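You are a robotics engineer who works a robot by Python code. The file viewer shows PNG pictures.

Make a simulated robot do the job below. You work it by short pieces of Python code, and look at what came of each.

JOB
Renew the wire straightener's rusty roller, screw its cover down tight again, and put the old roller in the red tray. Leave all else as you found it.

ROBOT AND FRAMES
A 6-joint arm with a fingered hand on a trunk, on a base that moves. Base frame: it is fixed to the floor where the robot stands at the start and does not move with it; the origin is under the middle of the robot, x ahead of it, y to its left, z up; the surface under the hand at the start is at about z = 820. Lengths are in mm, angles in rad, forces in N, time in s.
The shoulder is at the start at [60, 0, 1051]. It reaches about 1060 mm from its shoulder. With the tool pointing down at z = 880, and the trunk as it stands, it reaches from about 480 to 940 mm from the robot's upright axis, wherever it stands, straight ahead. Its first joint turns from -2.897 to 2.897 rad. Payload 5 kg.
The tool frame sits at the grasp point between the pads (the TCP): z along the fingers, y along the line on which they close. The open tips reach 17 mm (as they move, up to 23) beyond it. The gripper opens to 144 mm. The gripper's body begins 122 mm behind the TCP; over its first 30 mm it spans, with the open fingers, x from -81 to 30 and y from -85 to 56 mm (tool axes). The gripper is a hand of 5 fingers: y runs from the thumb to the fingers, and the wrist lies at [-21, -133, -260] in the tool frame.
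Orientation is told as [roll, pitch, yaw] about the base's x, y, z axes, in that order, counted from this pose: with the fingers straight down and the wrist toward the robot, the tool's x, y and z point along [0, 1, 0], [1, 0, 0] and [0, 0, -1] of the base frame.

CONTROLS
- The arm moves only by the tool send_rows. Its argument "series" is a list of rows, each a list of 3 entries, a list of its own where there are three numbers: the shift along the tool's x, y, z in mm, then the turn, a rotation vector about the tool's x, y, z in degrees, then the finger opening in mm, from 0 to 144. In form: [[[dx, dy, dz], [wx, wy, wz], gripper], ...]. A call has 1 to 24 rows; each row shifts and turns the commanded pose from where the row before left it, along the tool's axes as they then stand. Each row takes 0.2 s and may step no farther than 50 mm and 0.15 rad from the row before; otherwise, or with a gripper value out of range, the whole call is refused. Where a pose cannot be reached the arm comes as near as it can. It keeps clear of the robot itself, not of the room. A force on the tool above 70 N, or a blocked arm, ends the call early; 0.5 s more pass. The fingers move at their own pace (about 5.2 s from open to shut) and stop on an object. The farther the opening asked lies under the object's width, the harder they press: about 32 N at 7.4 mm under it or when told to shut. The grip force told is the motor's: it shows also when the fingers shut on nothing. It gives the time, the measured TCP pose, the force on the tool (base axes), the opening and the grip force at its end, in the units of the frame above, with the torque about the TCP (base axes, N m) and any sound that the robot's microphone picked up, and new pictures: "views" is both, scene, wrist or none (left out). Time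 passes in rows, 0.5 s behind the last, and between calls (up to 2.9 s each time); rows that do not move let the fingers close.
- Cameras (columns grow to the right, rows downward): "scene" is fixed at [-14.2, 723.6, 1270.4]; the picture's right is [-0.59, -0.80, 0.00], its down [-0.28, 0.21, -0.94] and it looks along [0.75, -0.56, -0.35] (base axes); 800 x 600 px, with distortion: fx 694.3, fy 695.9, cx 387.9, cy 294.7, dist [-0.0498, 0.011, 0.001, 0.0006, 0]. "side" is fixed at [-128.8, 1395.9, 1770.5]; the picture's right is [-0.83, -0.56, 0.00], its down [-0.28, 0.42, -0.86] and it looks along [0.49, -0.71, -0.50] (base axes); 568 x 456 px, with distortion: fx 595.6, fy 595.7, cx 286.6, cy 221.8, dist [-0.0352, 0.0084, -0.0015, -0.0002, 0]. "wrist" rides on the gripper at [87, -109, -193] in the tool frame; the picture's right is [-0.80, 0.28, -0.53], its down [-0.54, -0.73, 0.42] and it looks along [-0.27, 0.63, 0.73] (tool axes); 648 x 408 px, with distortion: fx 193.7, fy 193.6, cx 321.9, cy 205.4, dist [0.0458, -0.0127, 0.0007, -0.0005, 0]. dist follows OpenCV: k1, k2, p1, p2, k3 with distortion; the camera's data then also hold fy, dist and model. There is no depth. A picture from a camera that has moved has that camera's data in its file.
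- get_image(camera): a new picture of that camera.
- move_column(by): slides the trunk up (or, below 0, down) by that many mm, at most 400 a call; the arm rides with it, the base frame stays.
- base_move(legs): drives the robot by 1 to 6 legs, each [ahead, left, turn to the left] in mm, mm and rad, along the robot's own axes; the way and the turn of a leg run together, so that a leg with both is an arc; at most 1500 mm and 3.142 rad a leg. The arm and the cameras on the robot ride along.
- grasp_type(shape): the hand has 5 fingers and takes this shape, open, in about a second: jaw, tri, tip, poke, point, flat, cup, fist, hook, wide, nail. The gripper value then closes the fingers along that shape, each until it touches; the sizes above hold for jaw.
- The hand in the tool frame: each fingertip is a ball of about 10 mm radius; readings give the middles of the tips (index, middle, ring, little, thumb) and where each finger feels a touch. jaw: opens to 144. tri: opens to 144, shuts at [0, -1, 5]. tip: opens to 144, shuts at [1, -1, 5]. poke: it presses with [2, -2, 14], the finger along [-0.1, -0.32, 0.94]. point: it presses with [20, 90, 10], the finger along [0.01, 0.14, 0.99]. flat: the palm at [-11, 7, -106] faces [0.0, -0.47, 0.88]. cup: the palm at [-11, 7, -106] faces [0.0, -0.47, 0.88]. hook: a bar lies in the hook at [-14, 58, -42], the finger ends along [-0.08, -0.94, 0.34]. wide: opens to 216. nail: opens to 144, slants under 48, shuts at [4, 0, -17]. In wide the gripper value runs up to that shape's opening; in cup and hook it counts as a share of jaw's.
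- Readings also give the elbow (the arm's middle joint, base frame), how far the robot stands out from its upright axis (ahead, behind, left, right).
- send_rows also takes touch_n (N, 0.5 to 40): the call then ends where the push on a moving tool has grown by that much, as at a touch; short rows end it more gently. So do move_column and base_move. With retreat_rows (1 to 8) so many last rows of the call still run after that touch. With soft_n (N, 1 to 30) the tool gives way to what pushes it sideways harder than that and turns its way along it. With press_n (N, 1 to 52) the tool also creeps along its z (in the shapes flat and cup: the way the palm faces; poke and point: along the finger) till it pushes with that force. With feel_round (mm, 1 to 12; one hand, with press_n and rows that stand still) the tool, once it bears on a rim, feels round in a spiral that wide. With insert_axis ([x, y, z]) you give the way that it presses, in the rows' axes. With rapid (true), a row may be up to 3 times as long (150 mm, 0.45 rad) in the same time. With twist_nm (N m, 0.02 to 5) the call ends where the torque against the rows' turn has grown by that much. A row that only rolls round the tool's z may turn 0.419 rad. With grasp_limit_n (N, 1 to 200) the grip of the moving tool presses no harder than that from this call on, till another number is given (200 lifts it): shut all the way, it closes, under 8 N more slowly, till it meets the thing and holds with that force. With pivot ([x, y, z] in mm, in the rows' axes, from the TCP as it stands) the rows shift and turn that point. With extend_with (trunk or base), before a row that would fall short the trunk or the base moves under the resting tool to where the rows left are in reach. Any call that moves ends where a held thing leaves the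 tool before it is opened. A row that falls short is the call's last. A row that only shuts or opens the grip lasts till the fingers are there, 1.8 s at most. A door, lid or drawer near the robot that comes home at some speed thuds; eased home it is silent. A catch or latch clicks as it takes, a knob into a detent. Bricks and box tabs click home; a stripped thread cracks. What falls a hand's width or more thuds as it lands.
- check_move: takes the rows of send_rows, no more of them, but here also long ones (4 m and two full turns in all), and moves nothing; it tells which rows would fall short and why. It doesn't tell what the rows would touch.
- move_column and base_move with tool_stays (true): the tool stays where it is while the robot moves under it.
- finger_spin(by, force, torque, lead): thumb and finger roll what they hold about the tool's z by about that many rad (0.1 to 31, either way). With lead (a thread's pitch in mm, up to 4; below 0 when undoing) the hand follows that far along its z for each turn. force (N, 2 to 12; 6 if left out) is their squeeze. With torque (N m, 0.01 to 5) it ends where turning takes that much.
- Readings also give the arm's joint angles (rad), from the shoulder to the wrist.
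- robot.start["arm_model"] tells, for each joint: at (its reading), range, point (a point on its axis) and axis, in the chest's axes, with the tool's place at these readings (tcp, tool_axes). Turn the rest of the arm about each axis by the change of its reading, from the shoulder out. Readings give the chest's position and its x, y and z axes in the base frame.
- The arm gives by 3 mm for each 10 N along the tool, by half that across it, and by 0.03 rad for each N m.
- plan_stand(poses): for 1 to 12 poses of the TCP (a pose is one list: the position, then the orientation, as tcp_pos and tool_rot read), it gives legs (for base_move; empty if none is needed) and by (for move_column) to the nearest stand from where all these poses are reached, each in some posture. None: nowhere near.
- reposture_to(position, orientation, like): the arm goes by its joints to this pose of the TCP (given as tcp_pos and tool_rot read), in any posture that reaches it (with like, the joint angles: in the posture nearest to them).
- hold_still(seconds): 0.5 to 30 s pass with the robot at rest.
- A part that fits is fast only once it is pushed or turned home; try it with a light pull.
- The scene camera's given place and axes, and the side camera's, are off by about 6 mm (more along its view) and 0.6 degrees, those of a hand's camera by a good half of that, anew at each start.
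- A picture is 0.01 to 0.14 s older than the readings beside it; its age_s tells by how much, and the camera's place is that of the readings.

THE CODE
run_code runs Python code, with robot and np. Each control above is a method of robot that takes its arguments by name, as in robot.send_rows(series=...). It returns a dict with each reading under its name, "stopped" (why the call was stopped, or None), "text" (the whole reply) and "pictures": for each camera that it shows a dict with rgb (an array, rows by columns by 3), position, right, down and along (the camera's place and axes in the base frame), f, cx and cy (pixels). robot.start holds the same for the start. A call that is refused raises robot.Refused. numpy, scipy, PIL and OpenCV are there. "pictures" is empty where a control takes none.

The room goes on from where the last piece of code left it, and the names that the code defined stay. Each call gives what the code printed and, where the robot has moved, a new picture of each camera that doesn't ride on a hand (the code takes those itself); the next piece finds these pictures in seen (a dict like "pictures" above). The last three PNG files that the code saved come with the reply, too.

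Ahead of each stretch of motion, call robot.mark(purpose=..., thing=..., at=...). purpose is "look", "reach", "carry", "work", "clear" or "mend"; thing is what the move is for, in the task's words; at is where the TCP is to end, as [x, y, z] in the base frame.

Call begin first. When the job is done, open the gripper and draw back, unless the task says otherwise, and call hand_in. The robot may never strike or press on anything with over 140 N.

Request:
begin()

```text
The code runs in /workdir/runs/start0.
clock: 0.0
tcp_pos: [491.0, -178.5, 1011.5]
tool_rot: [-0.001, -0.002, 0.0]
contact_force: [-0.8, 1.0, -0.4]
moment: [0.01, -0.03, 0.01]
grip_width: 143.8
grip_force: 0.0
shape: jaw
fingertips: [[9.0, 81.2, 4.9], [-15.6, 81.6, 6.3], [-39.3, 83.5, 0.2], [-61.0, 78.7, -25.5], [-0.3, -82.6, 2.7]]
joint angles: [0.59, -0.201, 0.0, 2.196, 0.368, 0.778, -1.159]
elbow: [31.0, 17.4, 1406.0]
trunk travel left (down, up): [-460.0, 130.0]
robot x, y, heading: [-3.2, -1.0, -0.0]
stands out: [599.0, 319.0, 319.0, 319.0]
chest position: [-0.1, 0.0, 1048.7]
chest axes: [[1.0, 0.0, -0.0004], [0.0, 1.0, 0.0], [0.0004, 0.0, 1.0]]
at 0 s; pictures: scene, side
```

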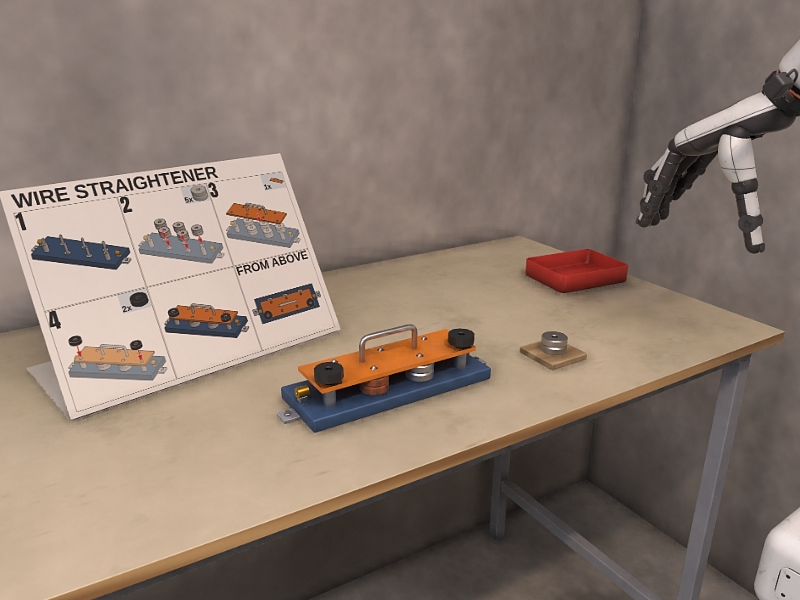

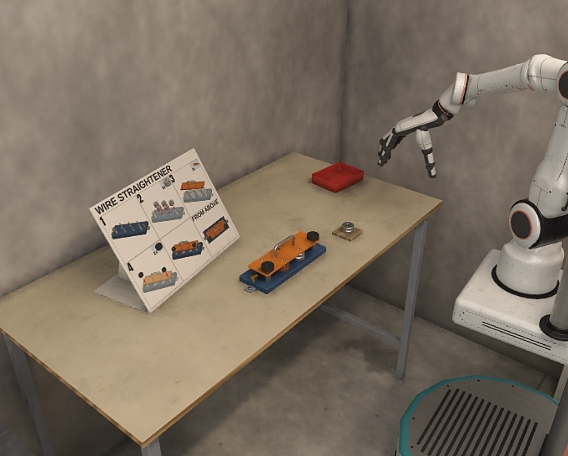

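```python
import numpy as np, cv2
from PIL import Image
print(robot.start.keys())
print(robot.start['arm_model'])
P={}
for c in ['scene','side','wrist']:
    r=robot.get_image(camera=c)
    P[c]=r['pictures'][c]
    print({k:v for k,v in P[c].items() if k!='rgb'})
def crop(p,box,s,name):
    im=Image.fromarray(p['rgb']).crop(box)
    im=im.resize((int(im.width*s),int(im.height*s)),Image.LANCZOS); im.save(name)
crop(P['scene'],(260,300,620,450),4,'a.png')
crop(P['scene'],(0,140,350,430),4,'b.png')
crop(P['wrist'],(0,0,648,408),2,'c.png')
```

```text
dict_keys(['stopped', 'text', 'clock', 'tcp_pos', 'tool_rot', 'contact_force', 'moment', 'grip_width', 'grip_force', 'shape', 'fingertips', 'joint angles', 'elbow', 'trunk travel left (down, up)', 'robot x, y, heading', 'stands out', 'chest position', 'chest axes', 'pictures', 'arm_model'])
{'at': [0.5894, -0.20159, 0.0, 2.19597, 0.36739, 0.77772, -1.15803], 'range': [[-2.86234, 2.86234], [-1.46608, 2.05949], [0.0, 0.0], [0.03491, 2.56563], [-2.86234, 2.86234], [-2.86234, 2.86234], [-3.00197, 3.00197]], 'point': [[59.7, 0.0, -171.4], [59.6, 0.0, 0.3], [41.9, 11.8, 104.2], [32.5, 18.0, 354.7], [145.4, -57.4, 336.4], [356.8, -198.8, 221.8], [399.0, -198.8, 165.9]], 'axis': [[0.0004, 0.0, -1.0], [0.5558, 0.8313, 0.0002], [0.0, 0.0, 0.0], [0.5558, 0.8313, 0.0002], [0.758, -0.5067, -0.4108], [0.9345, 0.3473, 0.0783], [0.6021, 0.0, -0.7984]], 'slides': [False, False, False, False, False, False, False], 'tcp': [490.3, -177.5, -38.3], 'tool_axes': [[0.0, 1.0, 0.0], [1.0, 0.0, 0.0004], [0.0004, 0.0, -1.0]]}
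{'position': array([ -14.2,  723.6, 1270.4]), 'right': array([-0.5946, -0.804 ,  0.    ]), 'down': array([-0.2818,  0.2084, -0.9366]), 'along': array([ 0.753 , -0.5569, -0.3505]), 'f': 694.3, 'cx': 387.9, 'cy': 294.7, 'fy': 695.9, 'dist': array([-0.0498,  0.011 ,  0.001 ,  0.0006,  0.    ]), 'model': 'radial', 'age_s': 0.041}
{'position': array([-128.8, 1395.9, 1770.5]), 'right': array([-0.8257, -0.5641,  0.    ]), 'down': array([-0.2838,  0.4154, -0.8642]), 'along': array([ 0.4875, -0.7136, -0.5031]), 'f': 595.6, 'cx': 286.6, 'cy': 221.8, 'fy': 595.7, 'dist': array([-0.0352,  0.0084, -0.0015, -0.0002,  0.    ]), 'model': 'radial', 'age_s': 0.028}
{'position': array([ 381.9,  -90.3, 1205.4]), 'right': array([ 0.284 , -0.7969,  0.5332]), 'down': array([-0.7251, -0.5424, -0.4242]), 'along': array([ 0.6273, -0.2662, -0.7319]), 'f': 193.7, 'cx': 321.9, 'cy': 205.4, 'fy': 193.6, 'dist': array([ 0.0458, -0.0127,  0.0007, -0.0005,  0.    ]), 'model': 'radial', 'age_s': 0.026}
at 0 s; pictures: a.png, b.png, c.png
```

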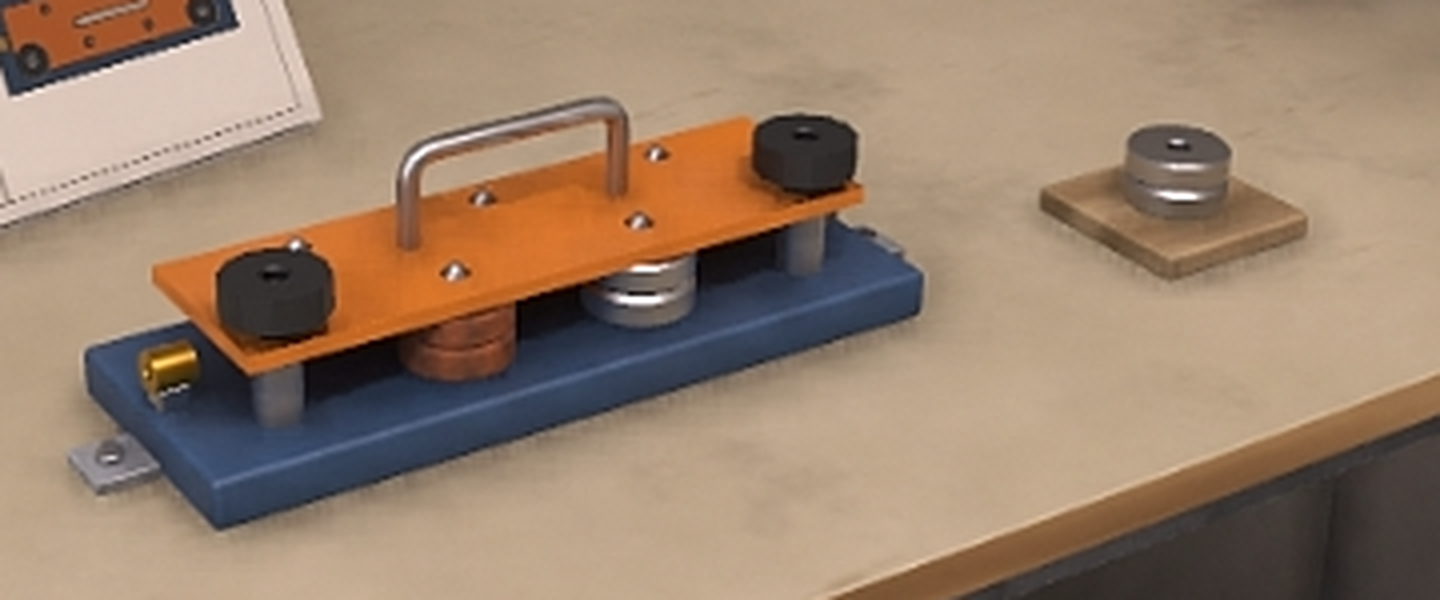

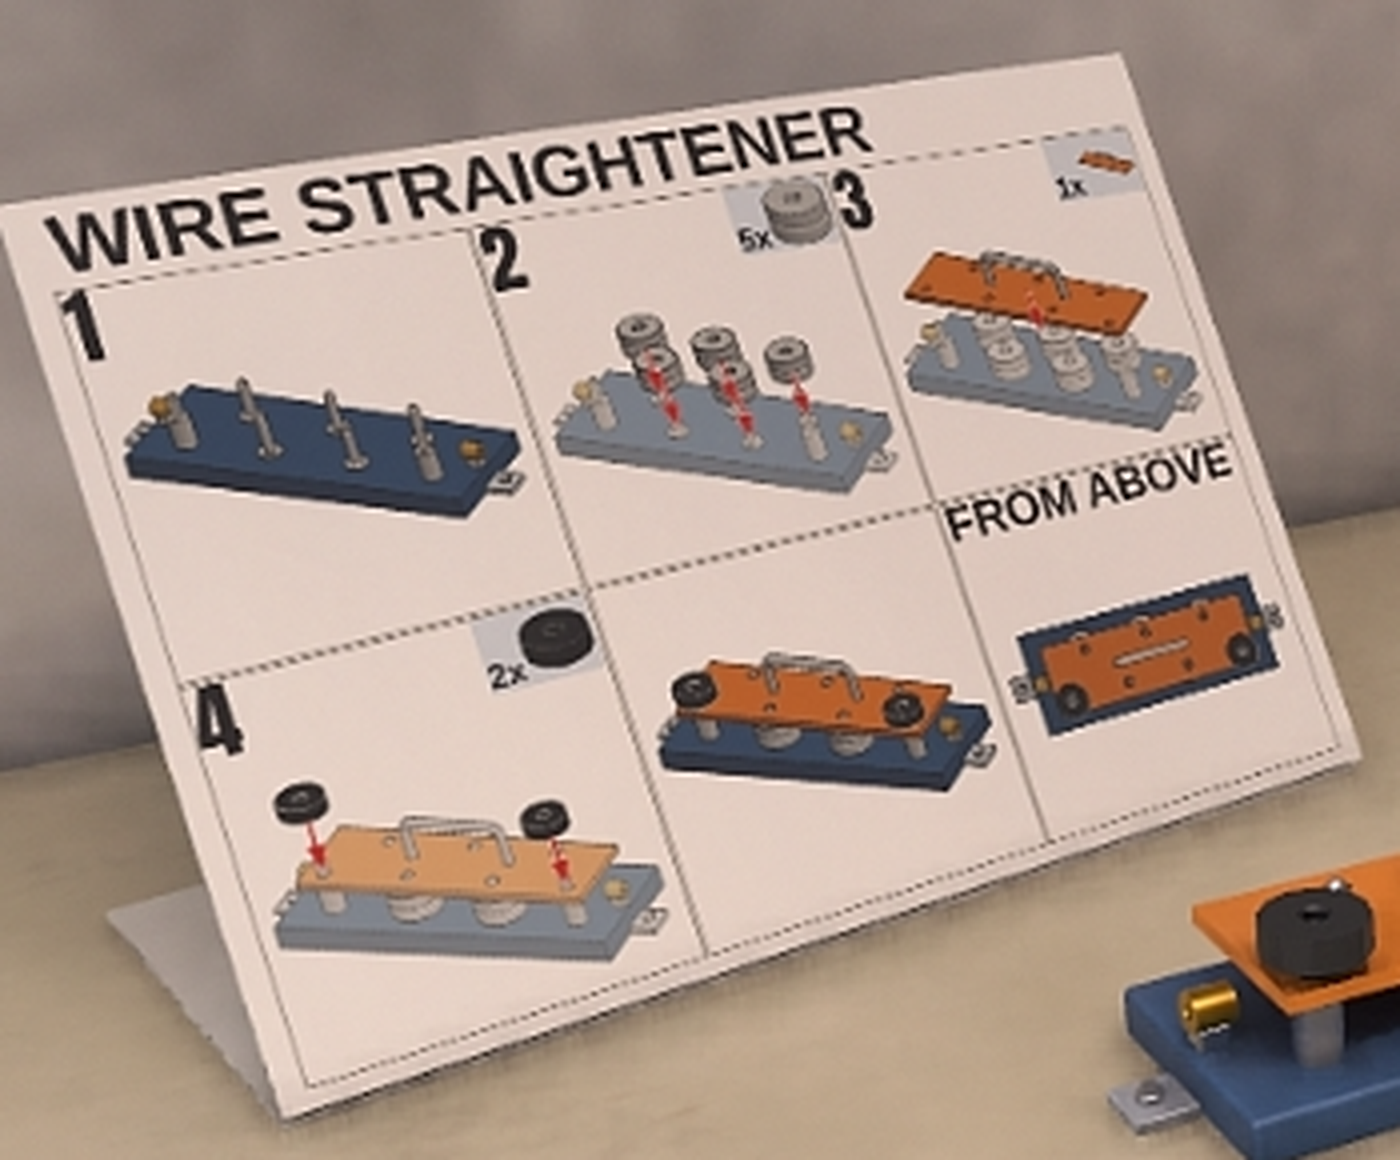

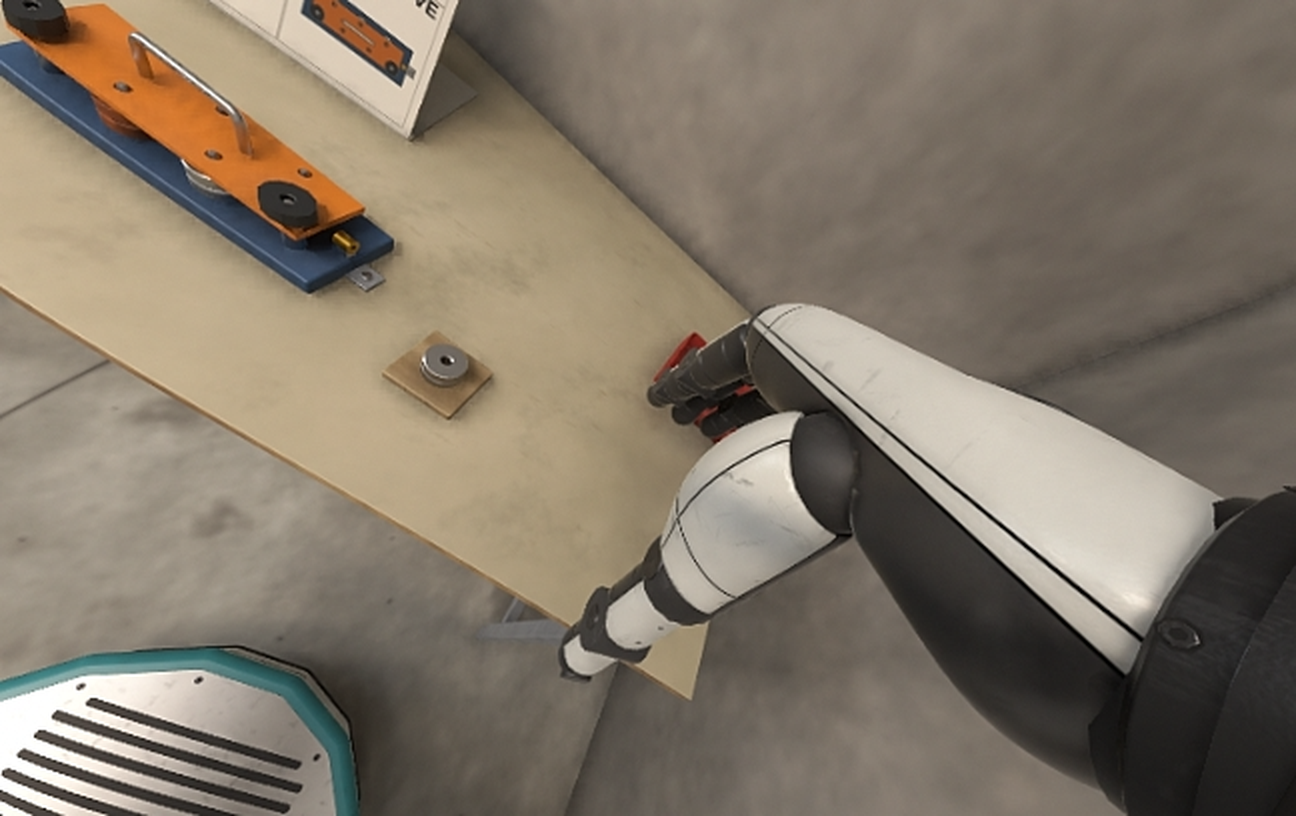

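```python
from scipy.spatial.transform import Rotation as Rot
from scipy.optimize import least_squares
from PIL import ImageDraw
def avg(cam,n=6):
    ims=[]
    for i in range(n):
        p=robot.get_image(camera=cam)['pictures'][cam]; ims.append(p['rgb'].astype(float))
    p=dict(p); p['rgb']=np.clip(np.mean(ims,0)+.5,0,255).astype(np.uint8); return p
def K(p): return np.array([[p['f'],0,p['cx']],[0,p.get('fy',p['f']),p['cy']],[0,0,1.]])
def Rc(p):
    M=np.array([p['right'],p['down'],p['along']],float); u,s,v=np.linalg.svd(M); return u@v
def ray(p,uv):
    n=cv2.undistortPointsIter(np.array([[uv]],float),K(p),np.array(p['dist'],float),None,None,(3,100,1e-9))[0,0]
    d=Rc(p).T@np.array([n[0],n[1],1]); return np.array(p['position'],float),d/np.linalg.norm(d)
def proj(p,X):
    X=np.atleast_2d(np.array(X,float)); Xc=(X-p['position'])@Rc(p).T
    return cv2.projectPoints(Xc,np.zeros(3),np.zeros(3),K(p),np.array(p['dist'],float))[0][:,0]
def onz(p,uv,z):
    o,d=ray(p,uv); return o+d*(z-o[2])/d[2]
def tri(obs):
    A=np.zeros((3,3));b=np.zeros(3)
    for p,uv in obs:
        o,d=ray(p,uv);M=np.eye(3)-np.outer(d,d);A+=M;b+=M@o
    X=np.linalg.solve(A,b)
    return X,[np.round(proj(p,X)[0]-uv,1) for p,uv in obs]
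def zoom(p,box,s,name,step=10,pts=None,gamma=1.0):
    a=p['rgb']
    if gamma!=1: a=(255*(a/255.)**gamma).astype(np.uint8)
    im=Image.fromarray(a).crop(box); im=im.resize((int(im.width*s),int(im.height*s)),Image.BICUBIC)
    d=ImageDraw.Draw(im)
    for x in range((box[0]//step+1)*step,box[2],step):
        X=(x-box[0]+.5)*s; d.line([(X,0),(X,8)],fill='yellow'); d.text((X+2,8),str(x),fill='yellow')
        for y in range((box[1]//step+1)*step,box[3],step):
            Y=(y-box[1]+.5)*s; d.point([(X,Y),(X+1,Y),(X,Y+1),(X-1,Y),(X,Y-1)],fill='cyan')
    for y in range((box[1]//step+1)*step,box[3],step):
        Y=(y-box[1]+.5)*s; d.line([(0,Y),(8,Y)],fill='yellow'); d.text((10,Y-5),str(y),fill='yellow')
    if pts is not None:
        for u,v in pts:
            X=(u-box[0]+.5)*s;Y=(v-box[1]+.5)*s; d.ellipse([X-1.5,Y-1.5,X+1.5,Y+1.5],fill=(0,255,0))
    im.save(name)
S0=avg('scene',10);D0=avg('side',10);W0=avg('wrist',10)
zoom(S0,(270,315,500,440),7,'a.png')
zoom(D0,(230,215,370,300),10,'b.png')
zoom(W0,(0,0,260,215),6,'c.png')
```

```text
at 0 s; pictures: a.png, b.png, c.png
```

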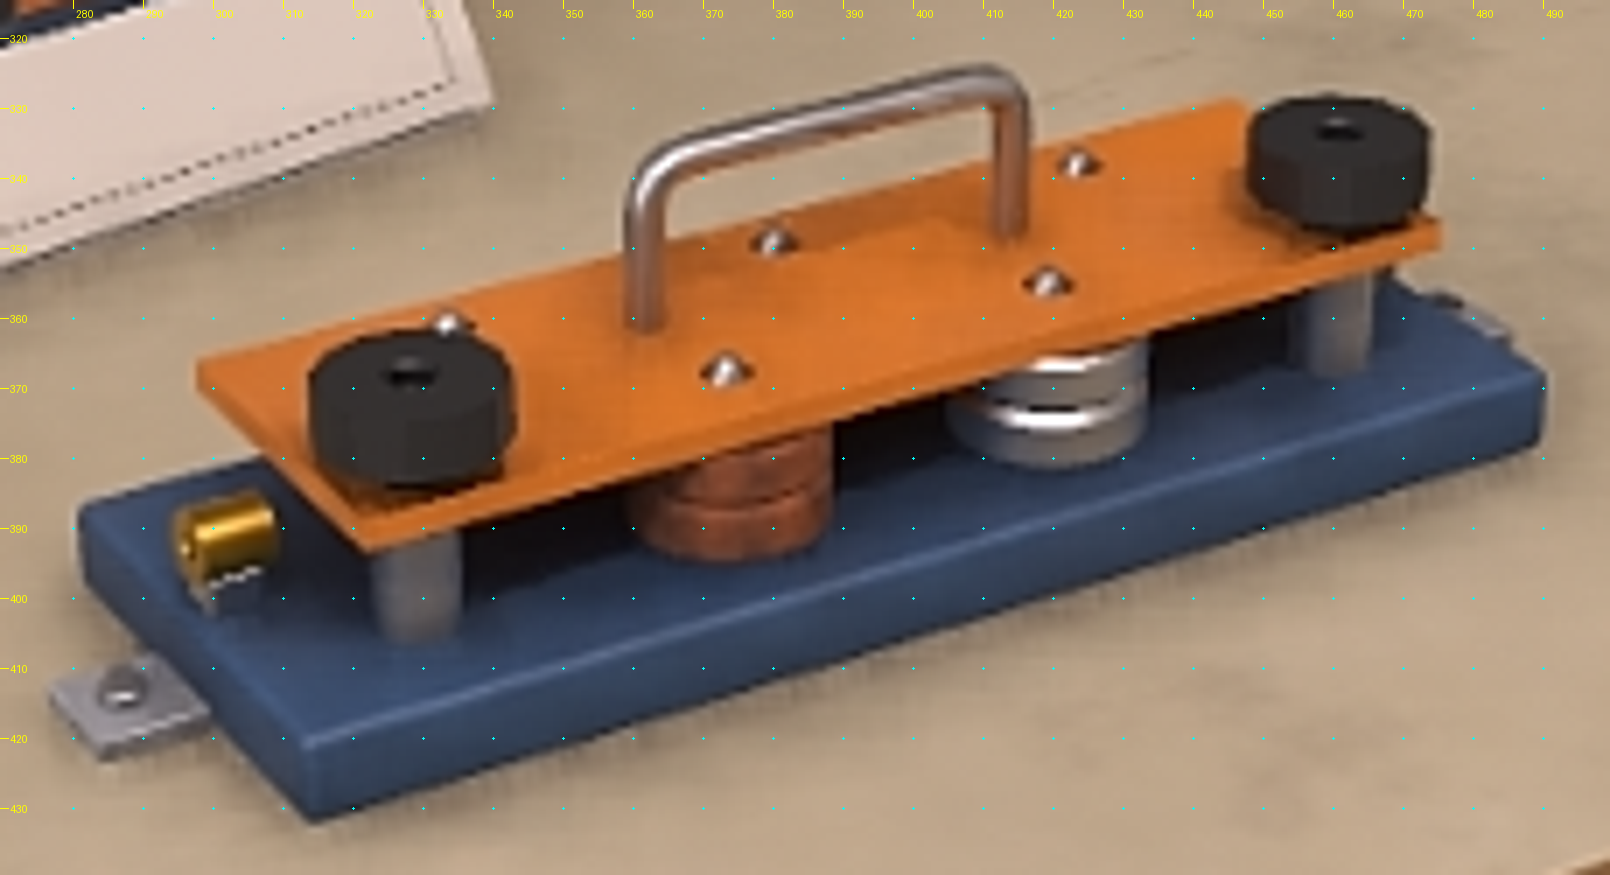

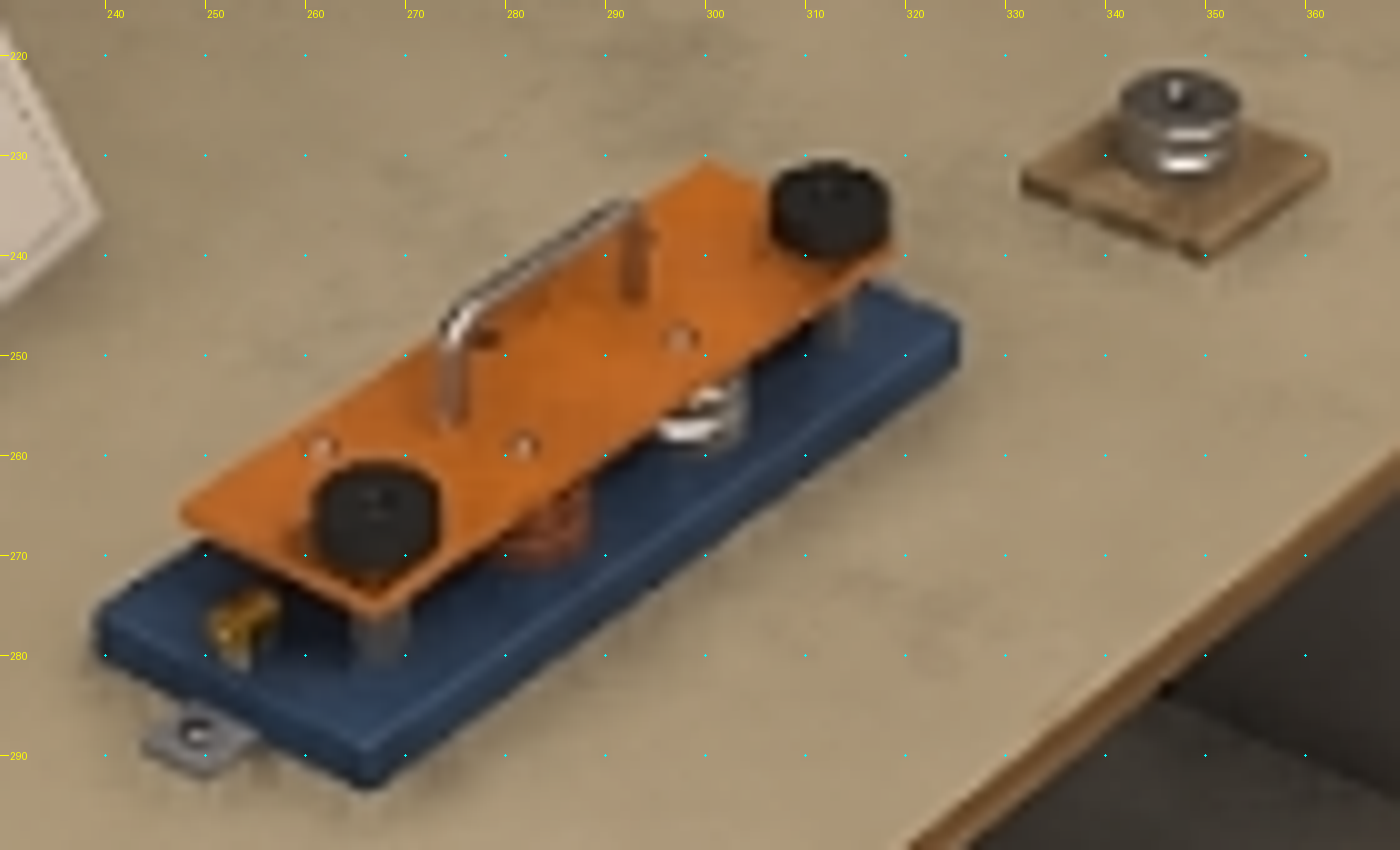

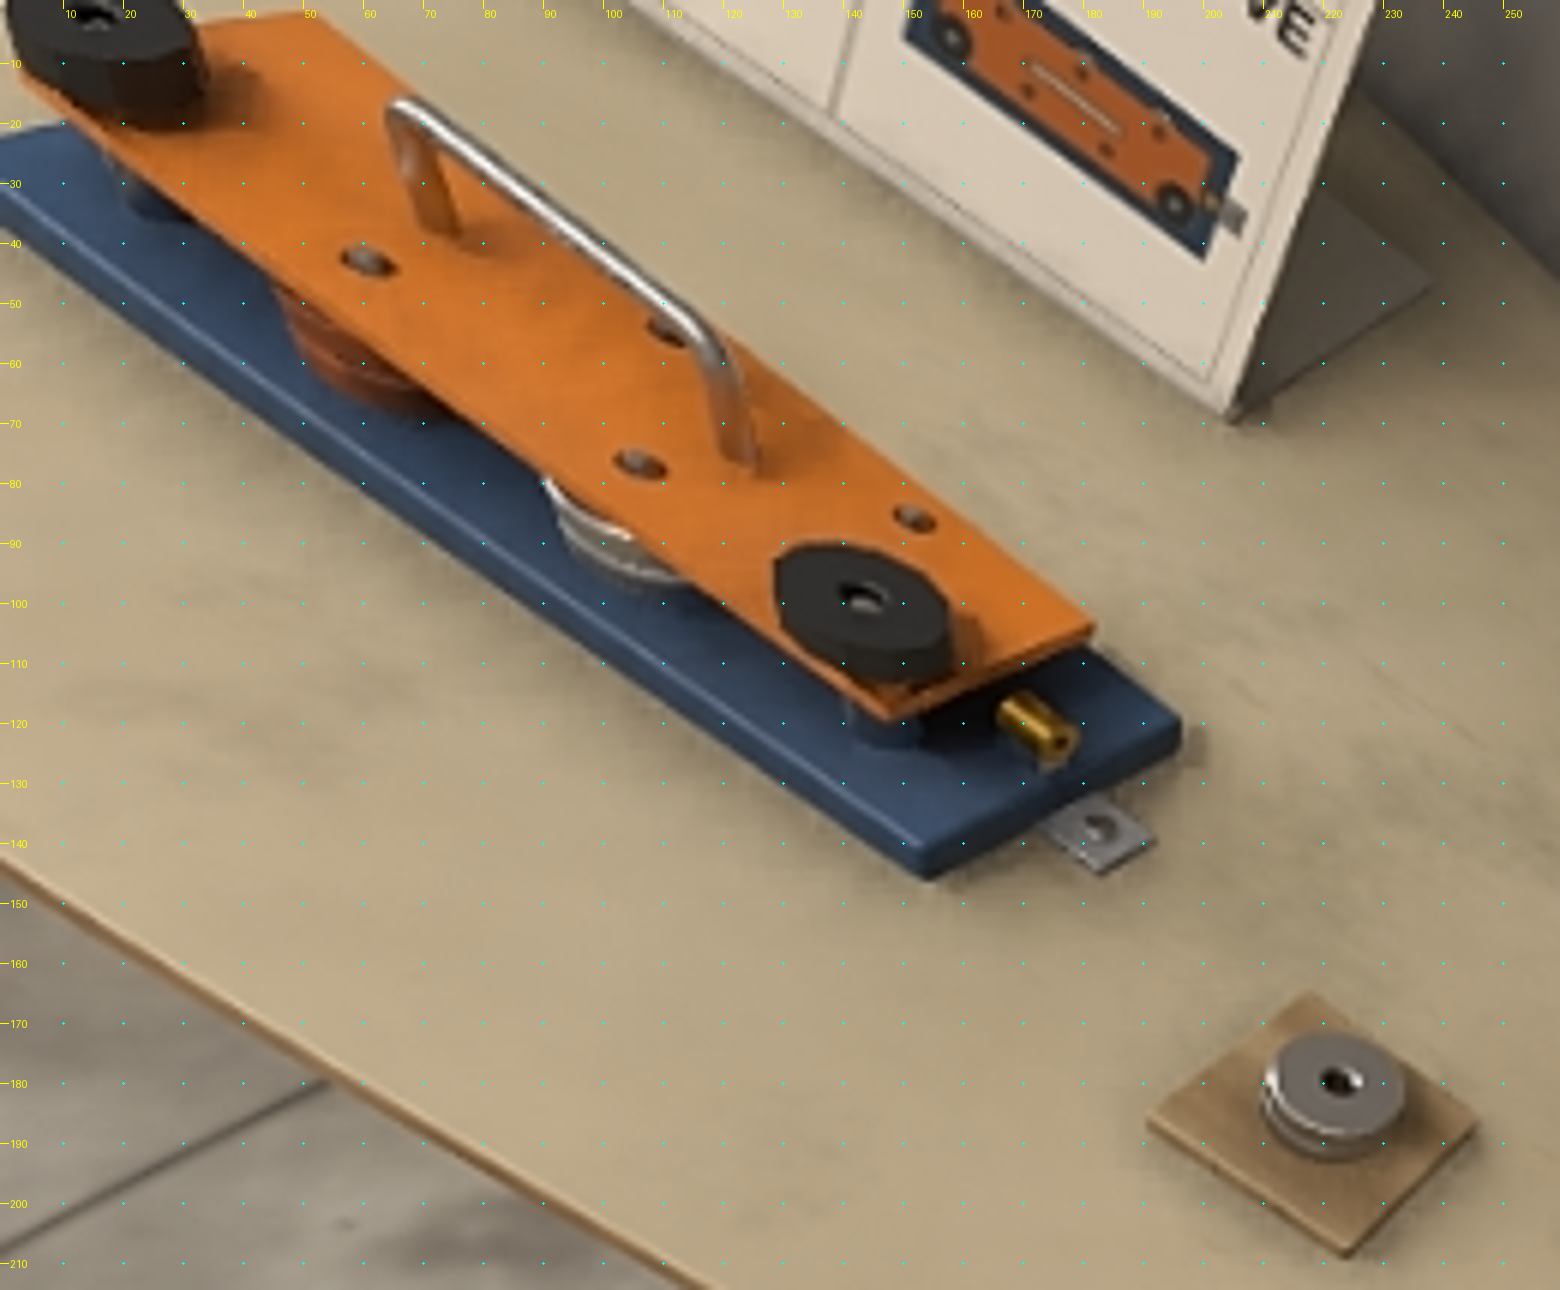

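```python
def px(box,s):
    return lambda X,Y:(box[0]+X/s-.5,box[1]+Y/s-.5)
s=px((270,315),7); d=px((230,215),10); w=px((0,0),6)
F={
'knobL':dict(S=s(410,372),D=d(377,497),W=w(97,17)),
'knobR':dict(S=s(1339,128),D=d(830,194),W=w(862,597)),
'pinOld':dict(S=s(727,373),D=d(525,447),W=w(369,263)),
'pinNR':dict(S=s(1048,285),D=d(680,339),W=w(641,465)),
'pinFR':dict(S=s(1077,165),W=w(914,519)),
'cNR':dict(S=s(1441,225),D=d(895,250),W=w(888,712)),
'cFR':dict(S=s(1232,97),D=d(707,156),W=w(1096,625)),
'cFL':dict(S=s(196,362),D=d(180,511),W=w(318,10)),
'cNL':dict(S=s(367,533),D=d(372,605)),
'bNRb':dict(S=s(1546,440),D=d(962,362),W=w(930,884)),
'hL':dict(S=s(646,328),D=d(452,422),W=w(440,228)),
'hR':dict(S=s(1010,234),D=d(634,296),W=w(740,455)),
'new':dict(S=(554.3,335.6),D=d(1180,97),W=w(1337,1082)),
}
C={'S':S0,'D':D0,'W':W0}
for k,v in F.items():
    X,e=tri([(C[c],uv) for c,uv in v.items()]); print(k,X.round(1),e)
zoom(S0,(505,235,645,380),8,'a.png')
zoom(S0,(620,40,800,270),6,'b.png')
zoom(D0,(290,60,470,210),8,'c.png')
```

```text
knobL [643.4 341.5 889.1] [array([-9.2,  3.2]), array([ 3.2, -2.8]), array([1.8, 2.8])]
knobR [625.4 143.  888.9] [array([-8.9,  3.5]), array([ 3.4, -2.5]), array([1.1, 1.6])]
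pinOld [640.3 277.2 871.1] [array([-9.3,  3.1]), array([ 3.1, -2.8]), array([1.7, 3.1])]
pinNR [634.5 207.7 870.9] [array([-9.3,  3.2]), array([ 3.3, -2.7]), array([1.4, 2.4])]
pinFR [664.  163.2 880.4] [array([-1.2, -1.8]), array([-0.3,  1.8])]
cNR [611.8 128.4 868.6] [array([-9.3,  4. ]), array([ 3.4, -2.9]), array([0.8, 1.8])]
cFR [681.1 121.5 871.1] [array([-8.5,  2.9]), array([ 3.4, -2.2]), array([1. , 1.3])]
cFL [701.9 352.7 870.7] [array([-9.4,  3.2]), array([ 2.9, -3.5]), array([1.5, 4. ])]
cNL [661.  332.1 842.7] [array([-2.6,  6.1]), array([ 0.7, -3. ])]
bNRb [598.2 110.5 823.6] [array([-9.3,  3. ]), array([ 3.4, -2.3]), array([0.9, 1.6])]
hL [662.  280.4 872.7] [array([-9.3,  2.9]), array([ 3.3, -2.8]), array([1.8, 3.1])]
hR [655.1 200.2 872.8] [array([-8.9,  2.4]), array([ 3.3, -2.3]), array([1.4, 2.4])]
new [595.5 -14.3 853.8] [array([-9.1,  3.3]), array([ 3.6, -2.1]), array([0.6, 0.8])]
at 0 s; pictures: a.png, b.png, c.png
```

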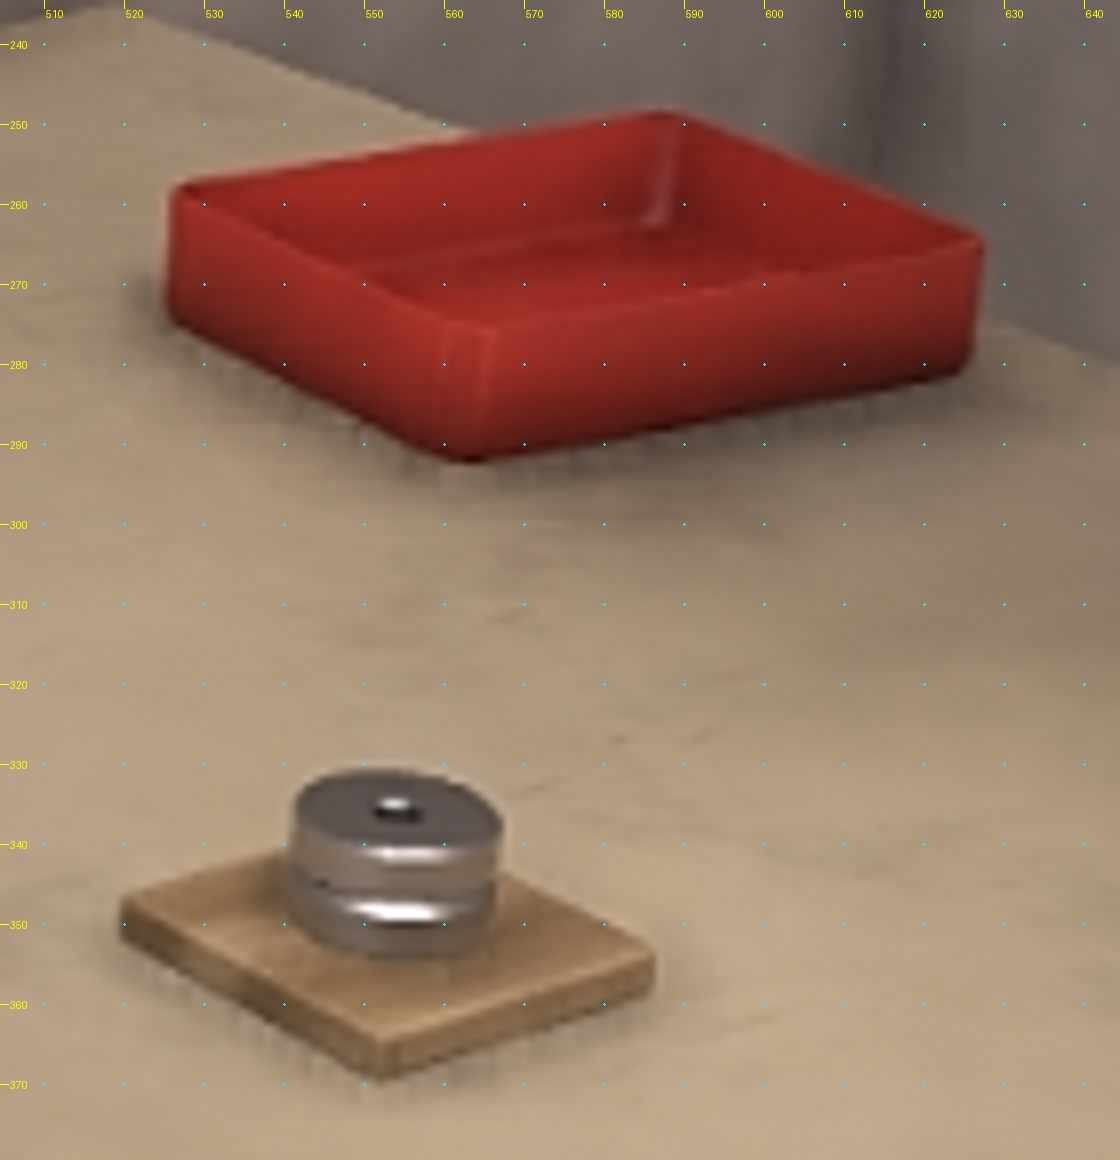

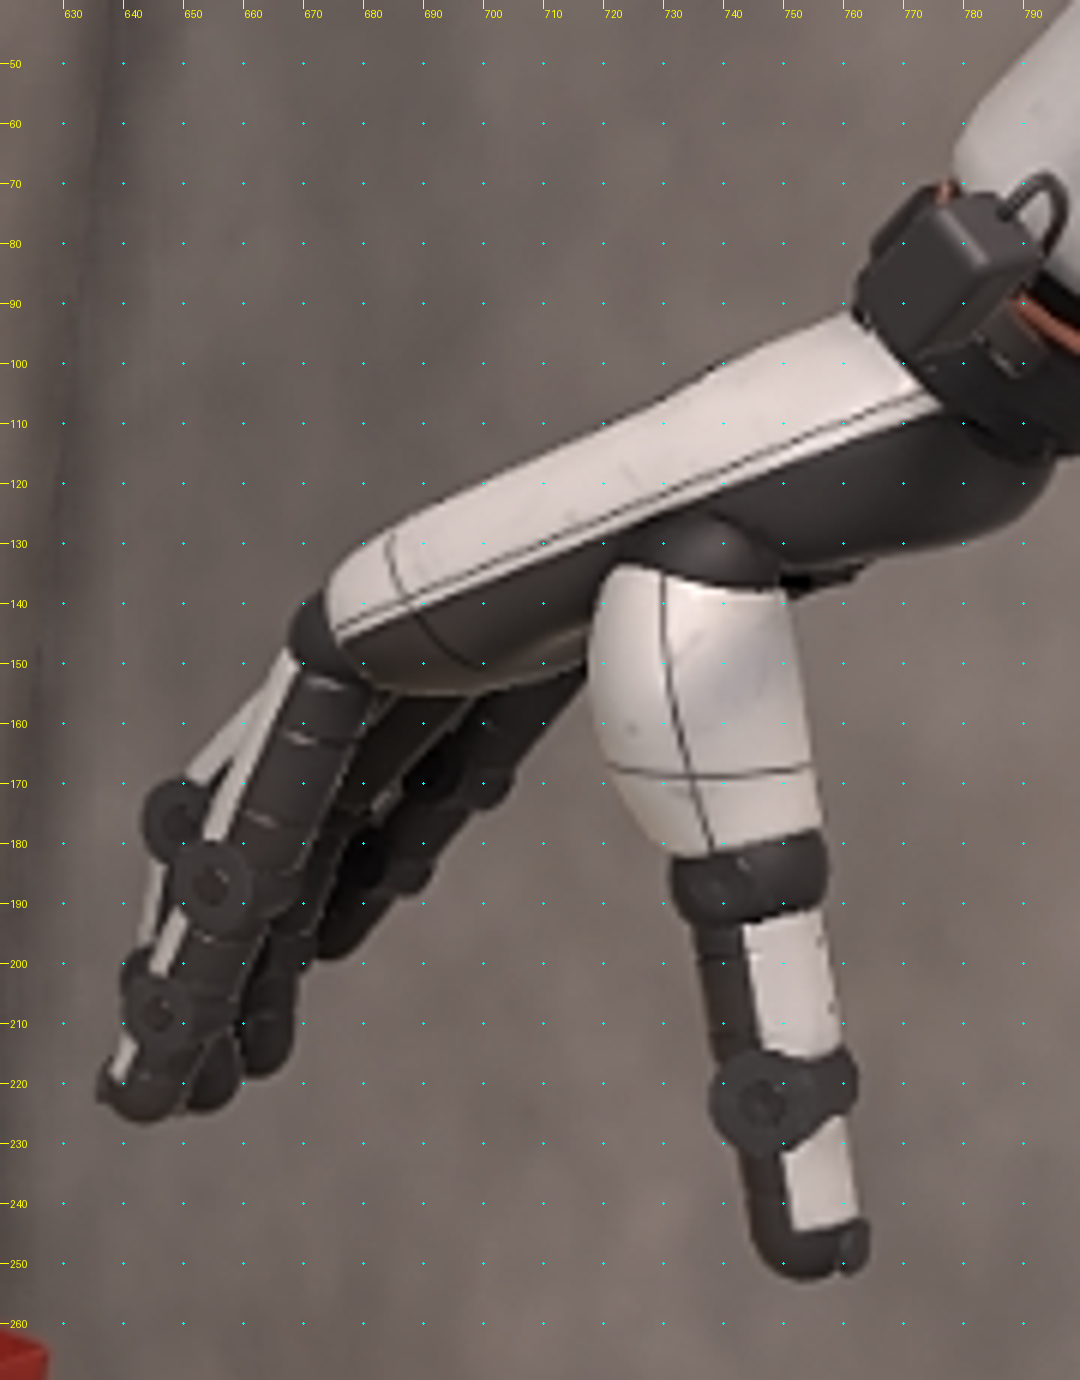

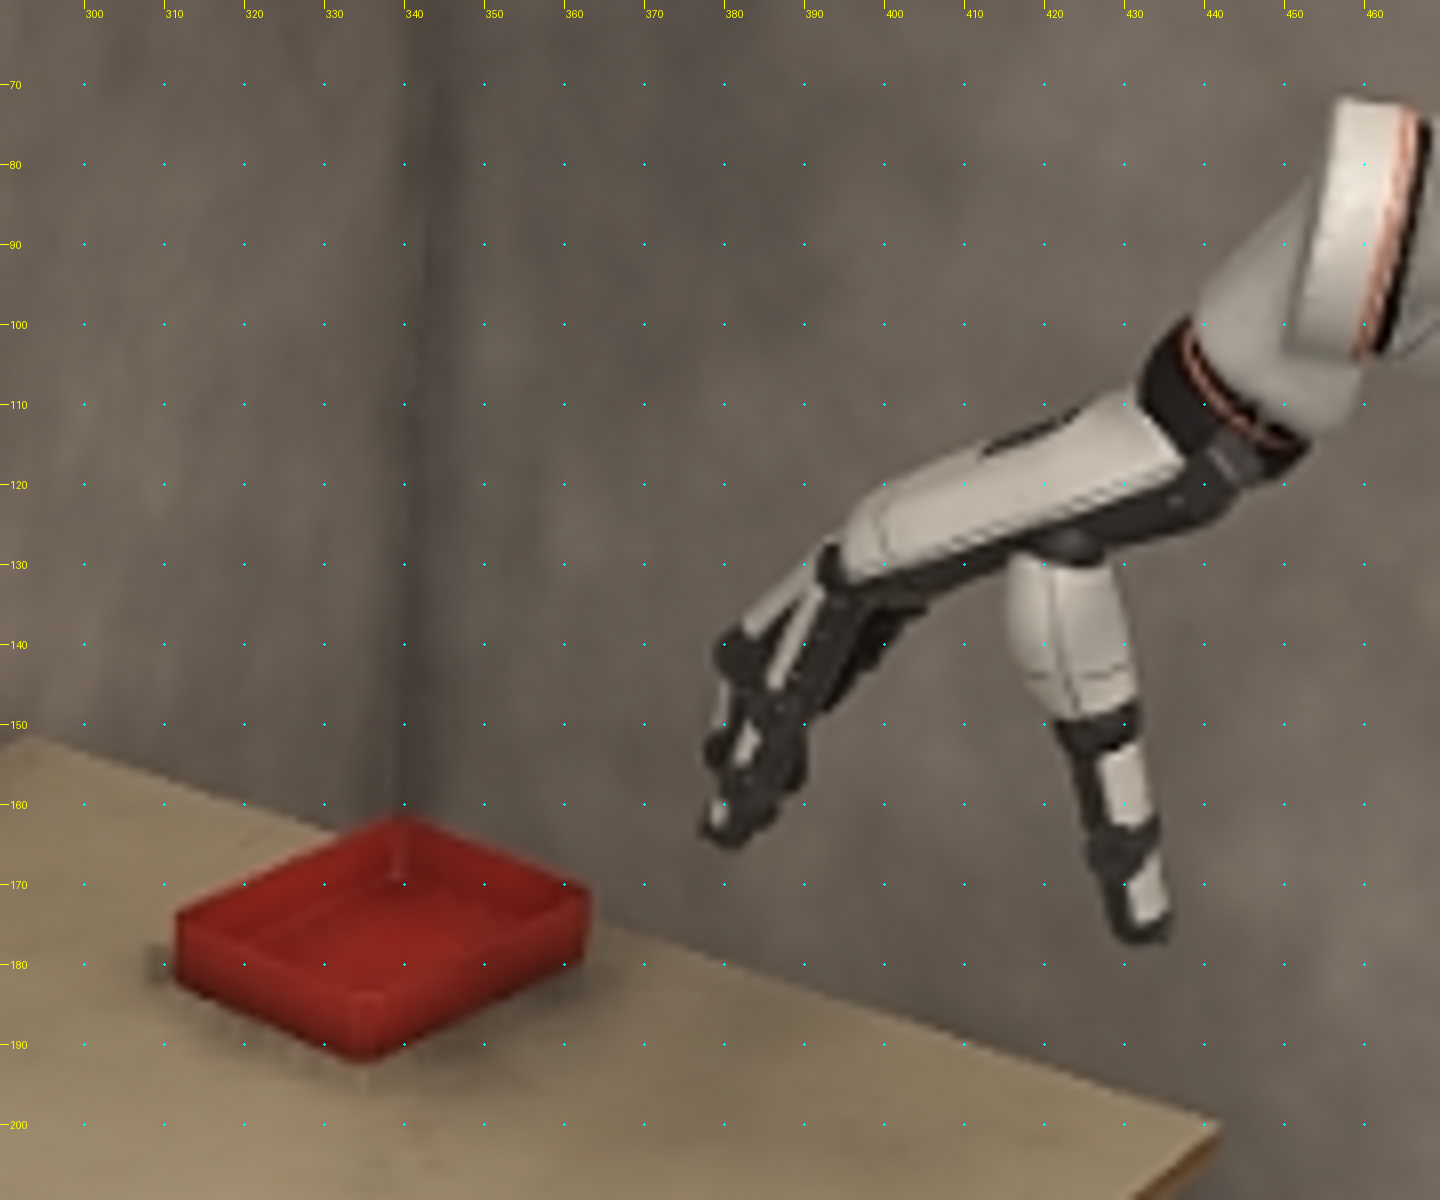

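```python
R0=np.array([[0,1,0],[1,0,0],[0,0,-1.]]).T
def Rtool(rpy): return Rot.from_euler('xyz',rpy).as_matrix()@R0
st=robot.start
def tips(r): return np.array(r['tcp_pos'])+np.array(r['fingertips'])@Rtool(r['tool_rot']).T
T=tips(st)
for c in C: print(c,proj(C[c],T).round(1))
zoom(W0,(260,140,420,360),6,'a.png',pts=proj(W0,T))
print(Rtool(st['tool_rot']).T@(W0['position']-st['tcp_pos']), Rc(W0)@Rtool(st['tool_rot']))
r=robot.get_image(camera='wrist'); print(r.keys()); print(r['text'])
```

```text
S [[635.  224.8]
 [644.4 223.2]
 [652.9 216.7]
 [666.  199. ]
 [744.4 248.2]]
D [[384.8 160.7]
 [388.1 158.4]
 [391.1 153.9]
 [396.2 144.5]
 [436.  171.9]]
W [[329.5 198.1]
 [341.8 207.3]
 [356.5 213.1]
 [379.1 216.6]
 [293.1 325.5]]
[  88.00583812 -108.71198206 -194.20591498] [[-0.7973896   0.28509854 -0.53187277]
 [-0.54194944 -0.72599758  0.42334184]
 [-0.2654442   0.62581653  0.73341192]]
dict_keys(['stopped', 'text', 'taken', 'pictures'])
taken
at 0 s; pictures: a.png
```

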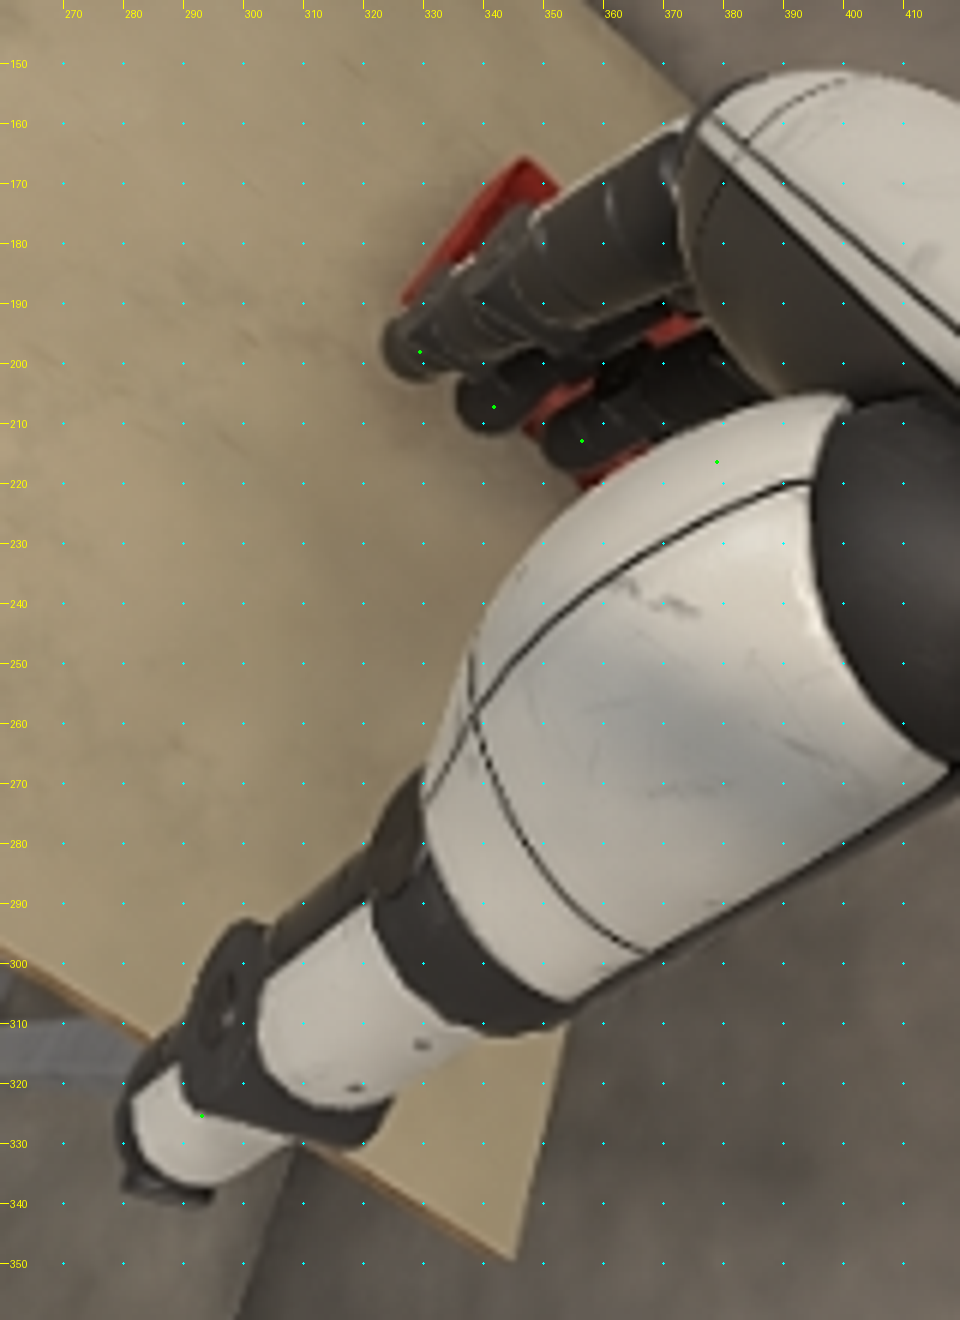

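```python
def tiles(items,name,half=12,s=14,cols=4):
    W=2*half*s; rows=(len(items)+cols-1)//cols
    out=Image.new('RGB',(W*cols,W*rows))
    for i,it in enumerate(items):
        p,(u,v)=it[:2];u=int(round(u));v=int(round(v))
        zoom(p,(u-half,v-half,u+half,v+half),s,'/tmp/t.bmp',step=5,pts=it[2] if len(it)>2 else None)
        out.paste(Image.open('/tmp/t.bmp'),((i%cols)*W,(i//cols)*W))
    out.save(name)
tiles([(S0,(783,332)),(D0,(441,200)),(W0,(345,347)),(S0,(519,236)),
       (S0,(339,329)),(D0,(238,236)),(W0,(205,68)),(D0,(293,152)),
       (S0,(72,418)),(D0,(150,310)),(S0,(280,153)),(D0,(194,149)),
       (S0,(28,369)),(D0,(95,291)),(W0,(346,167)),(W0,(238,46))],'a.png')
```

```text
at 0 s; pictures: a.png
```

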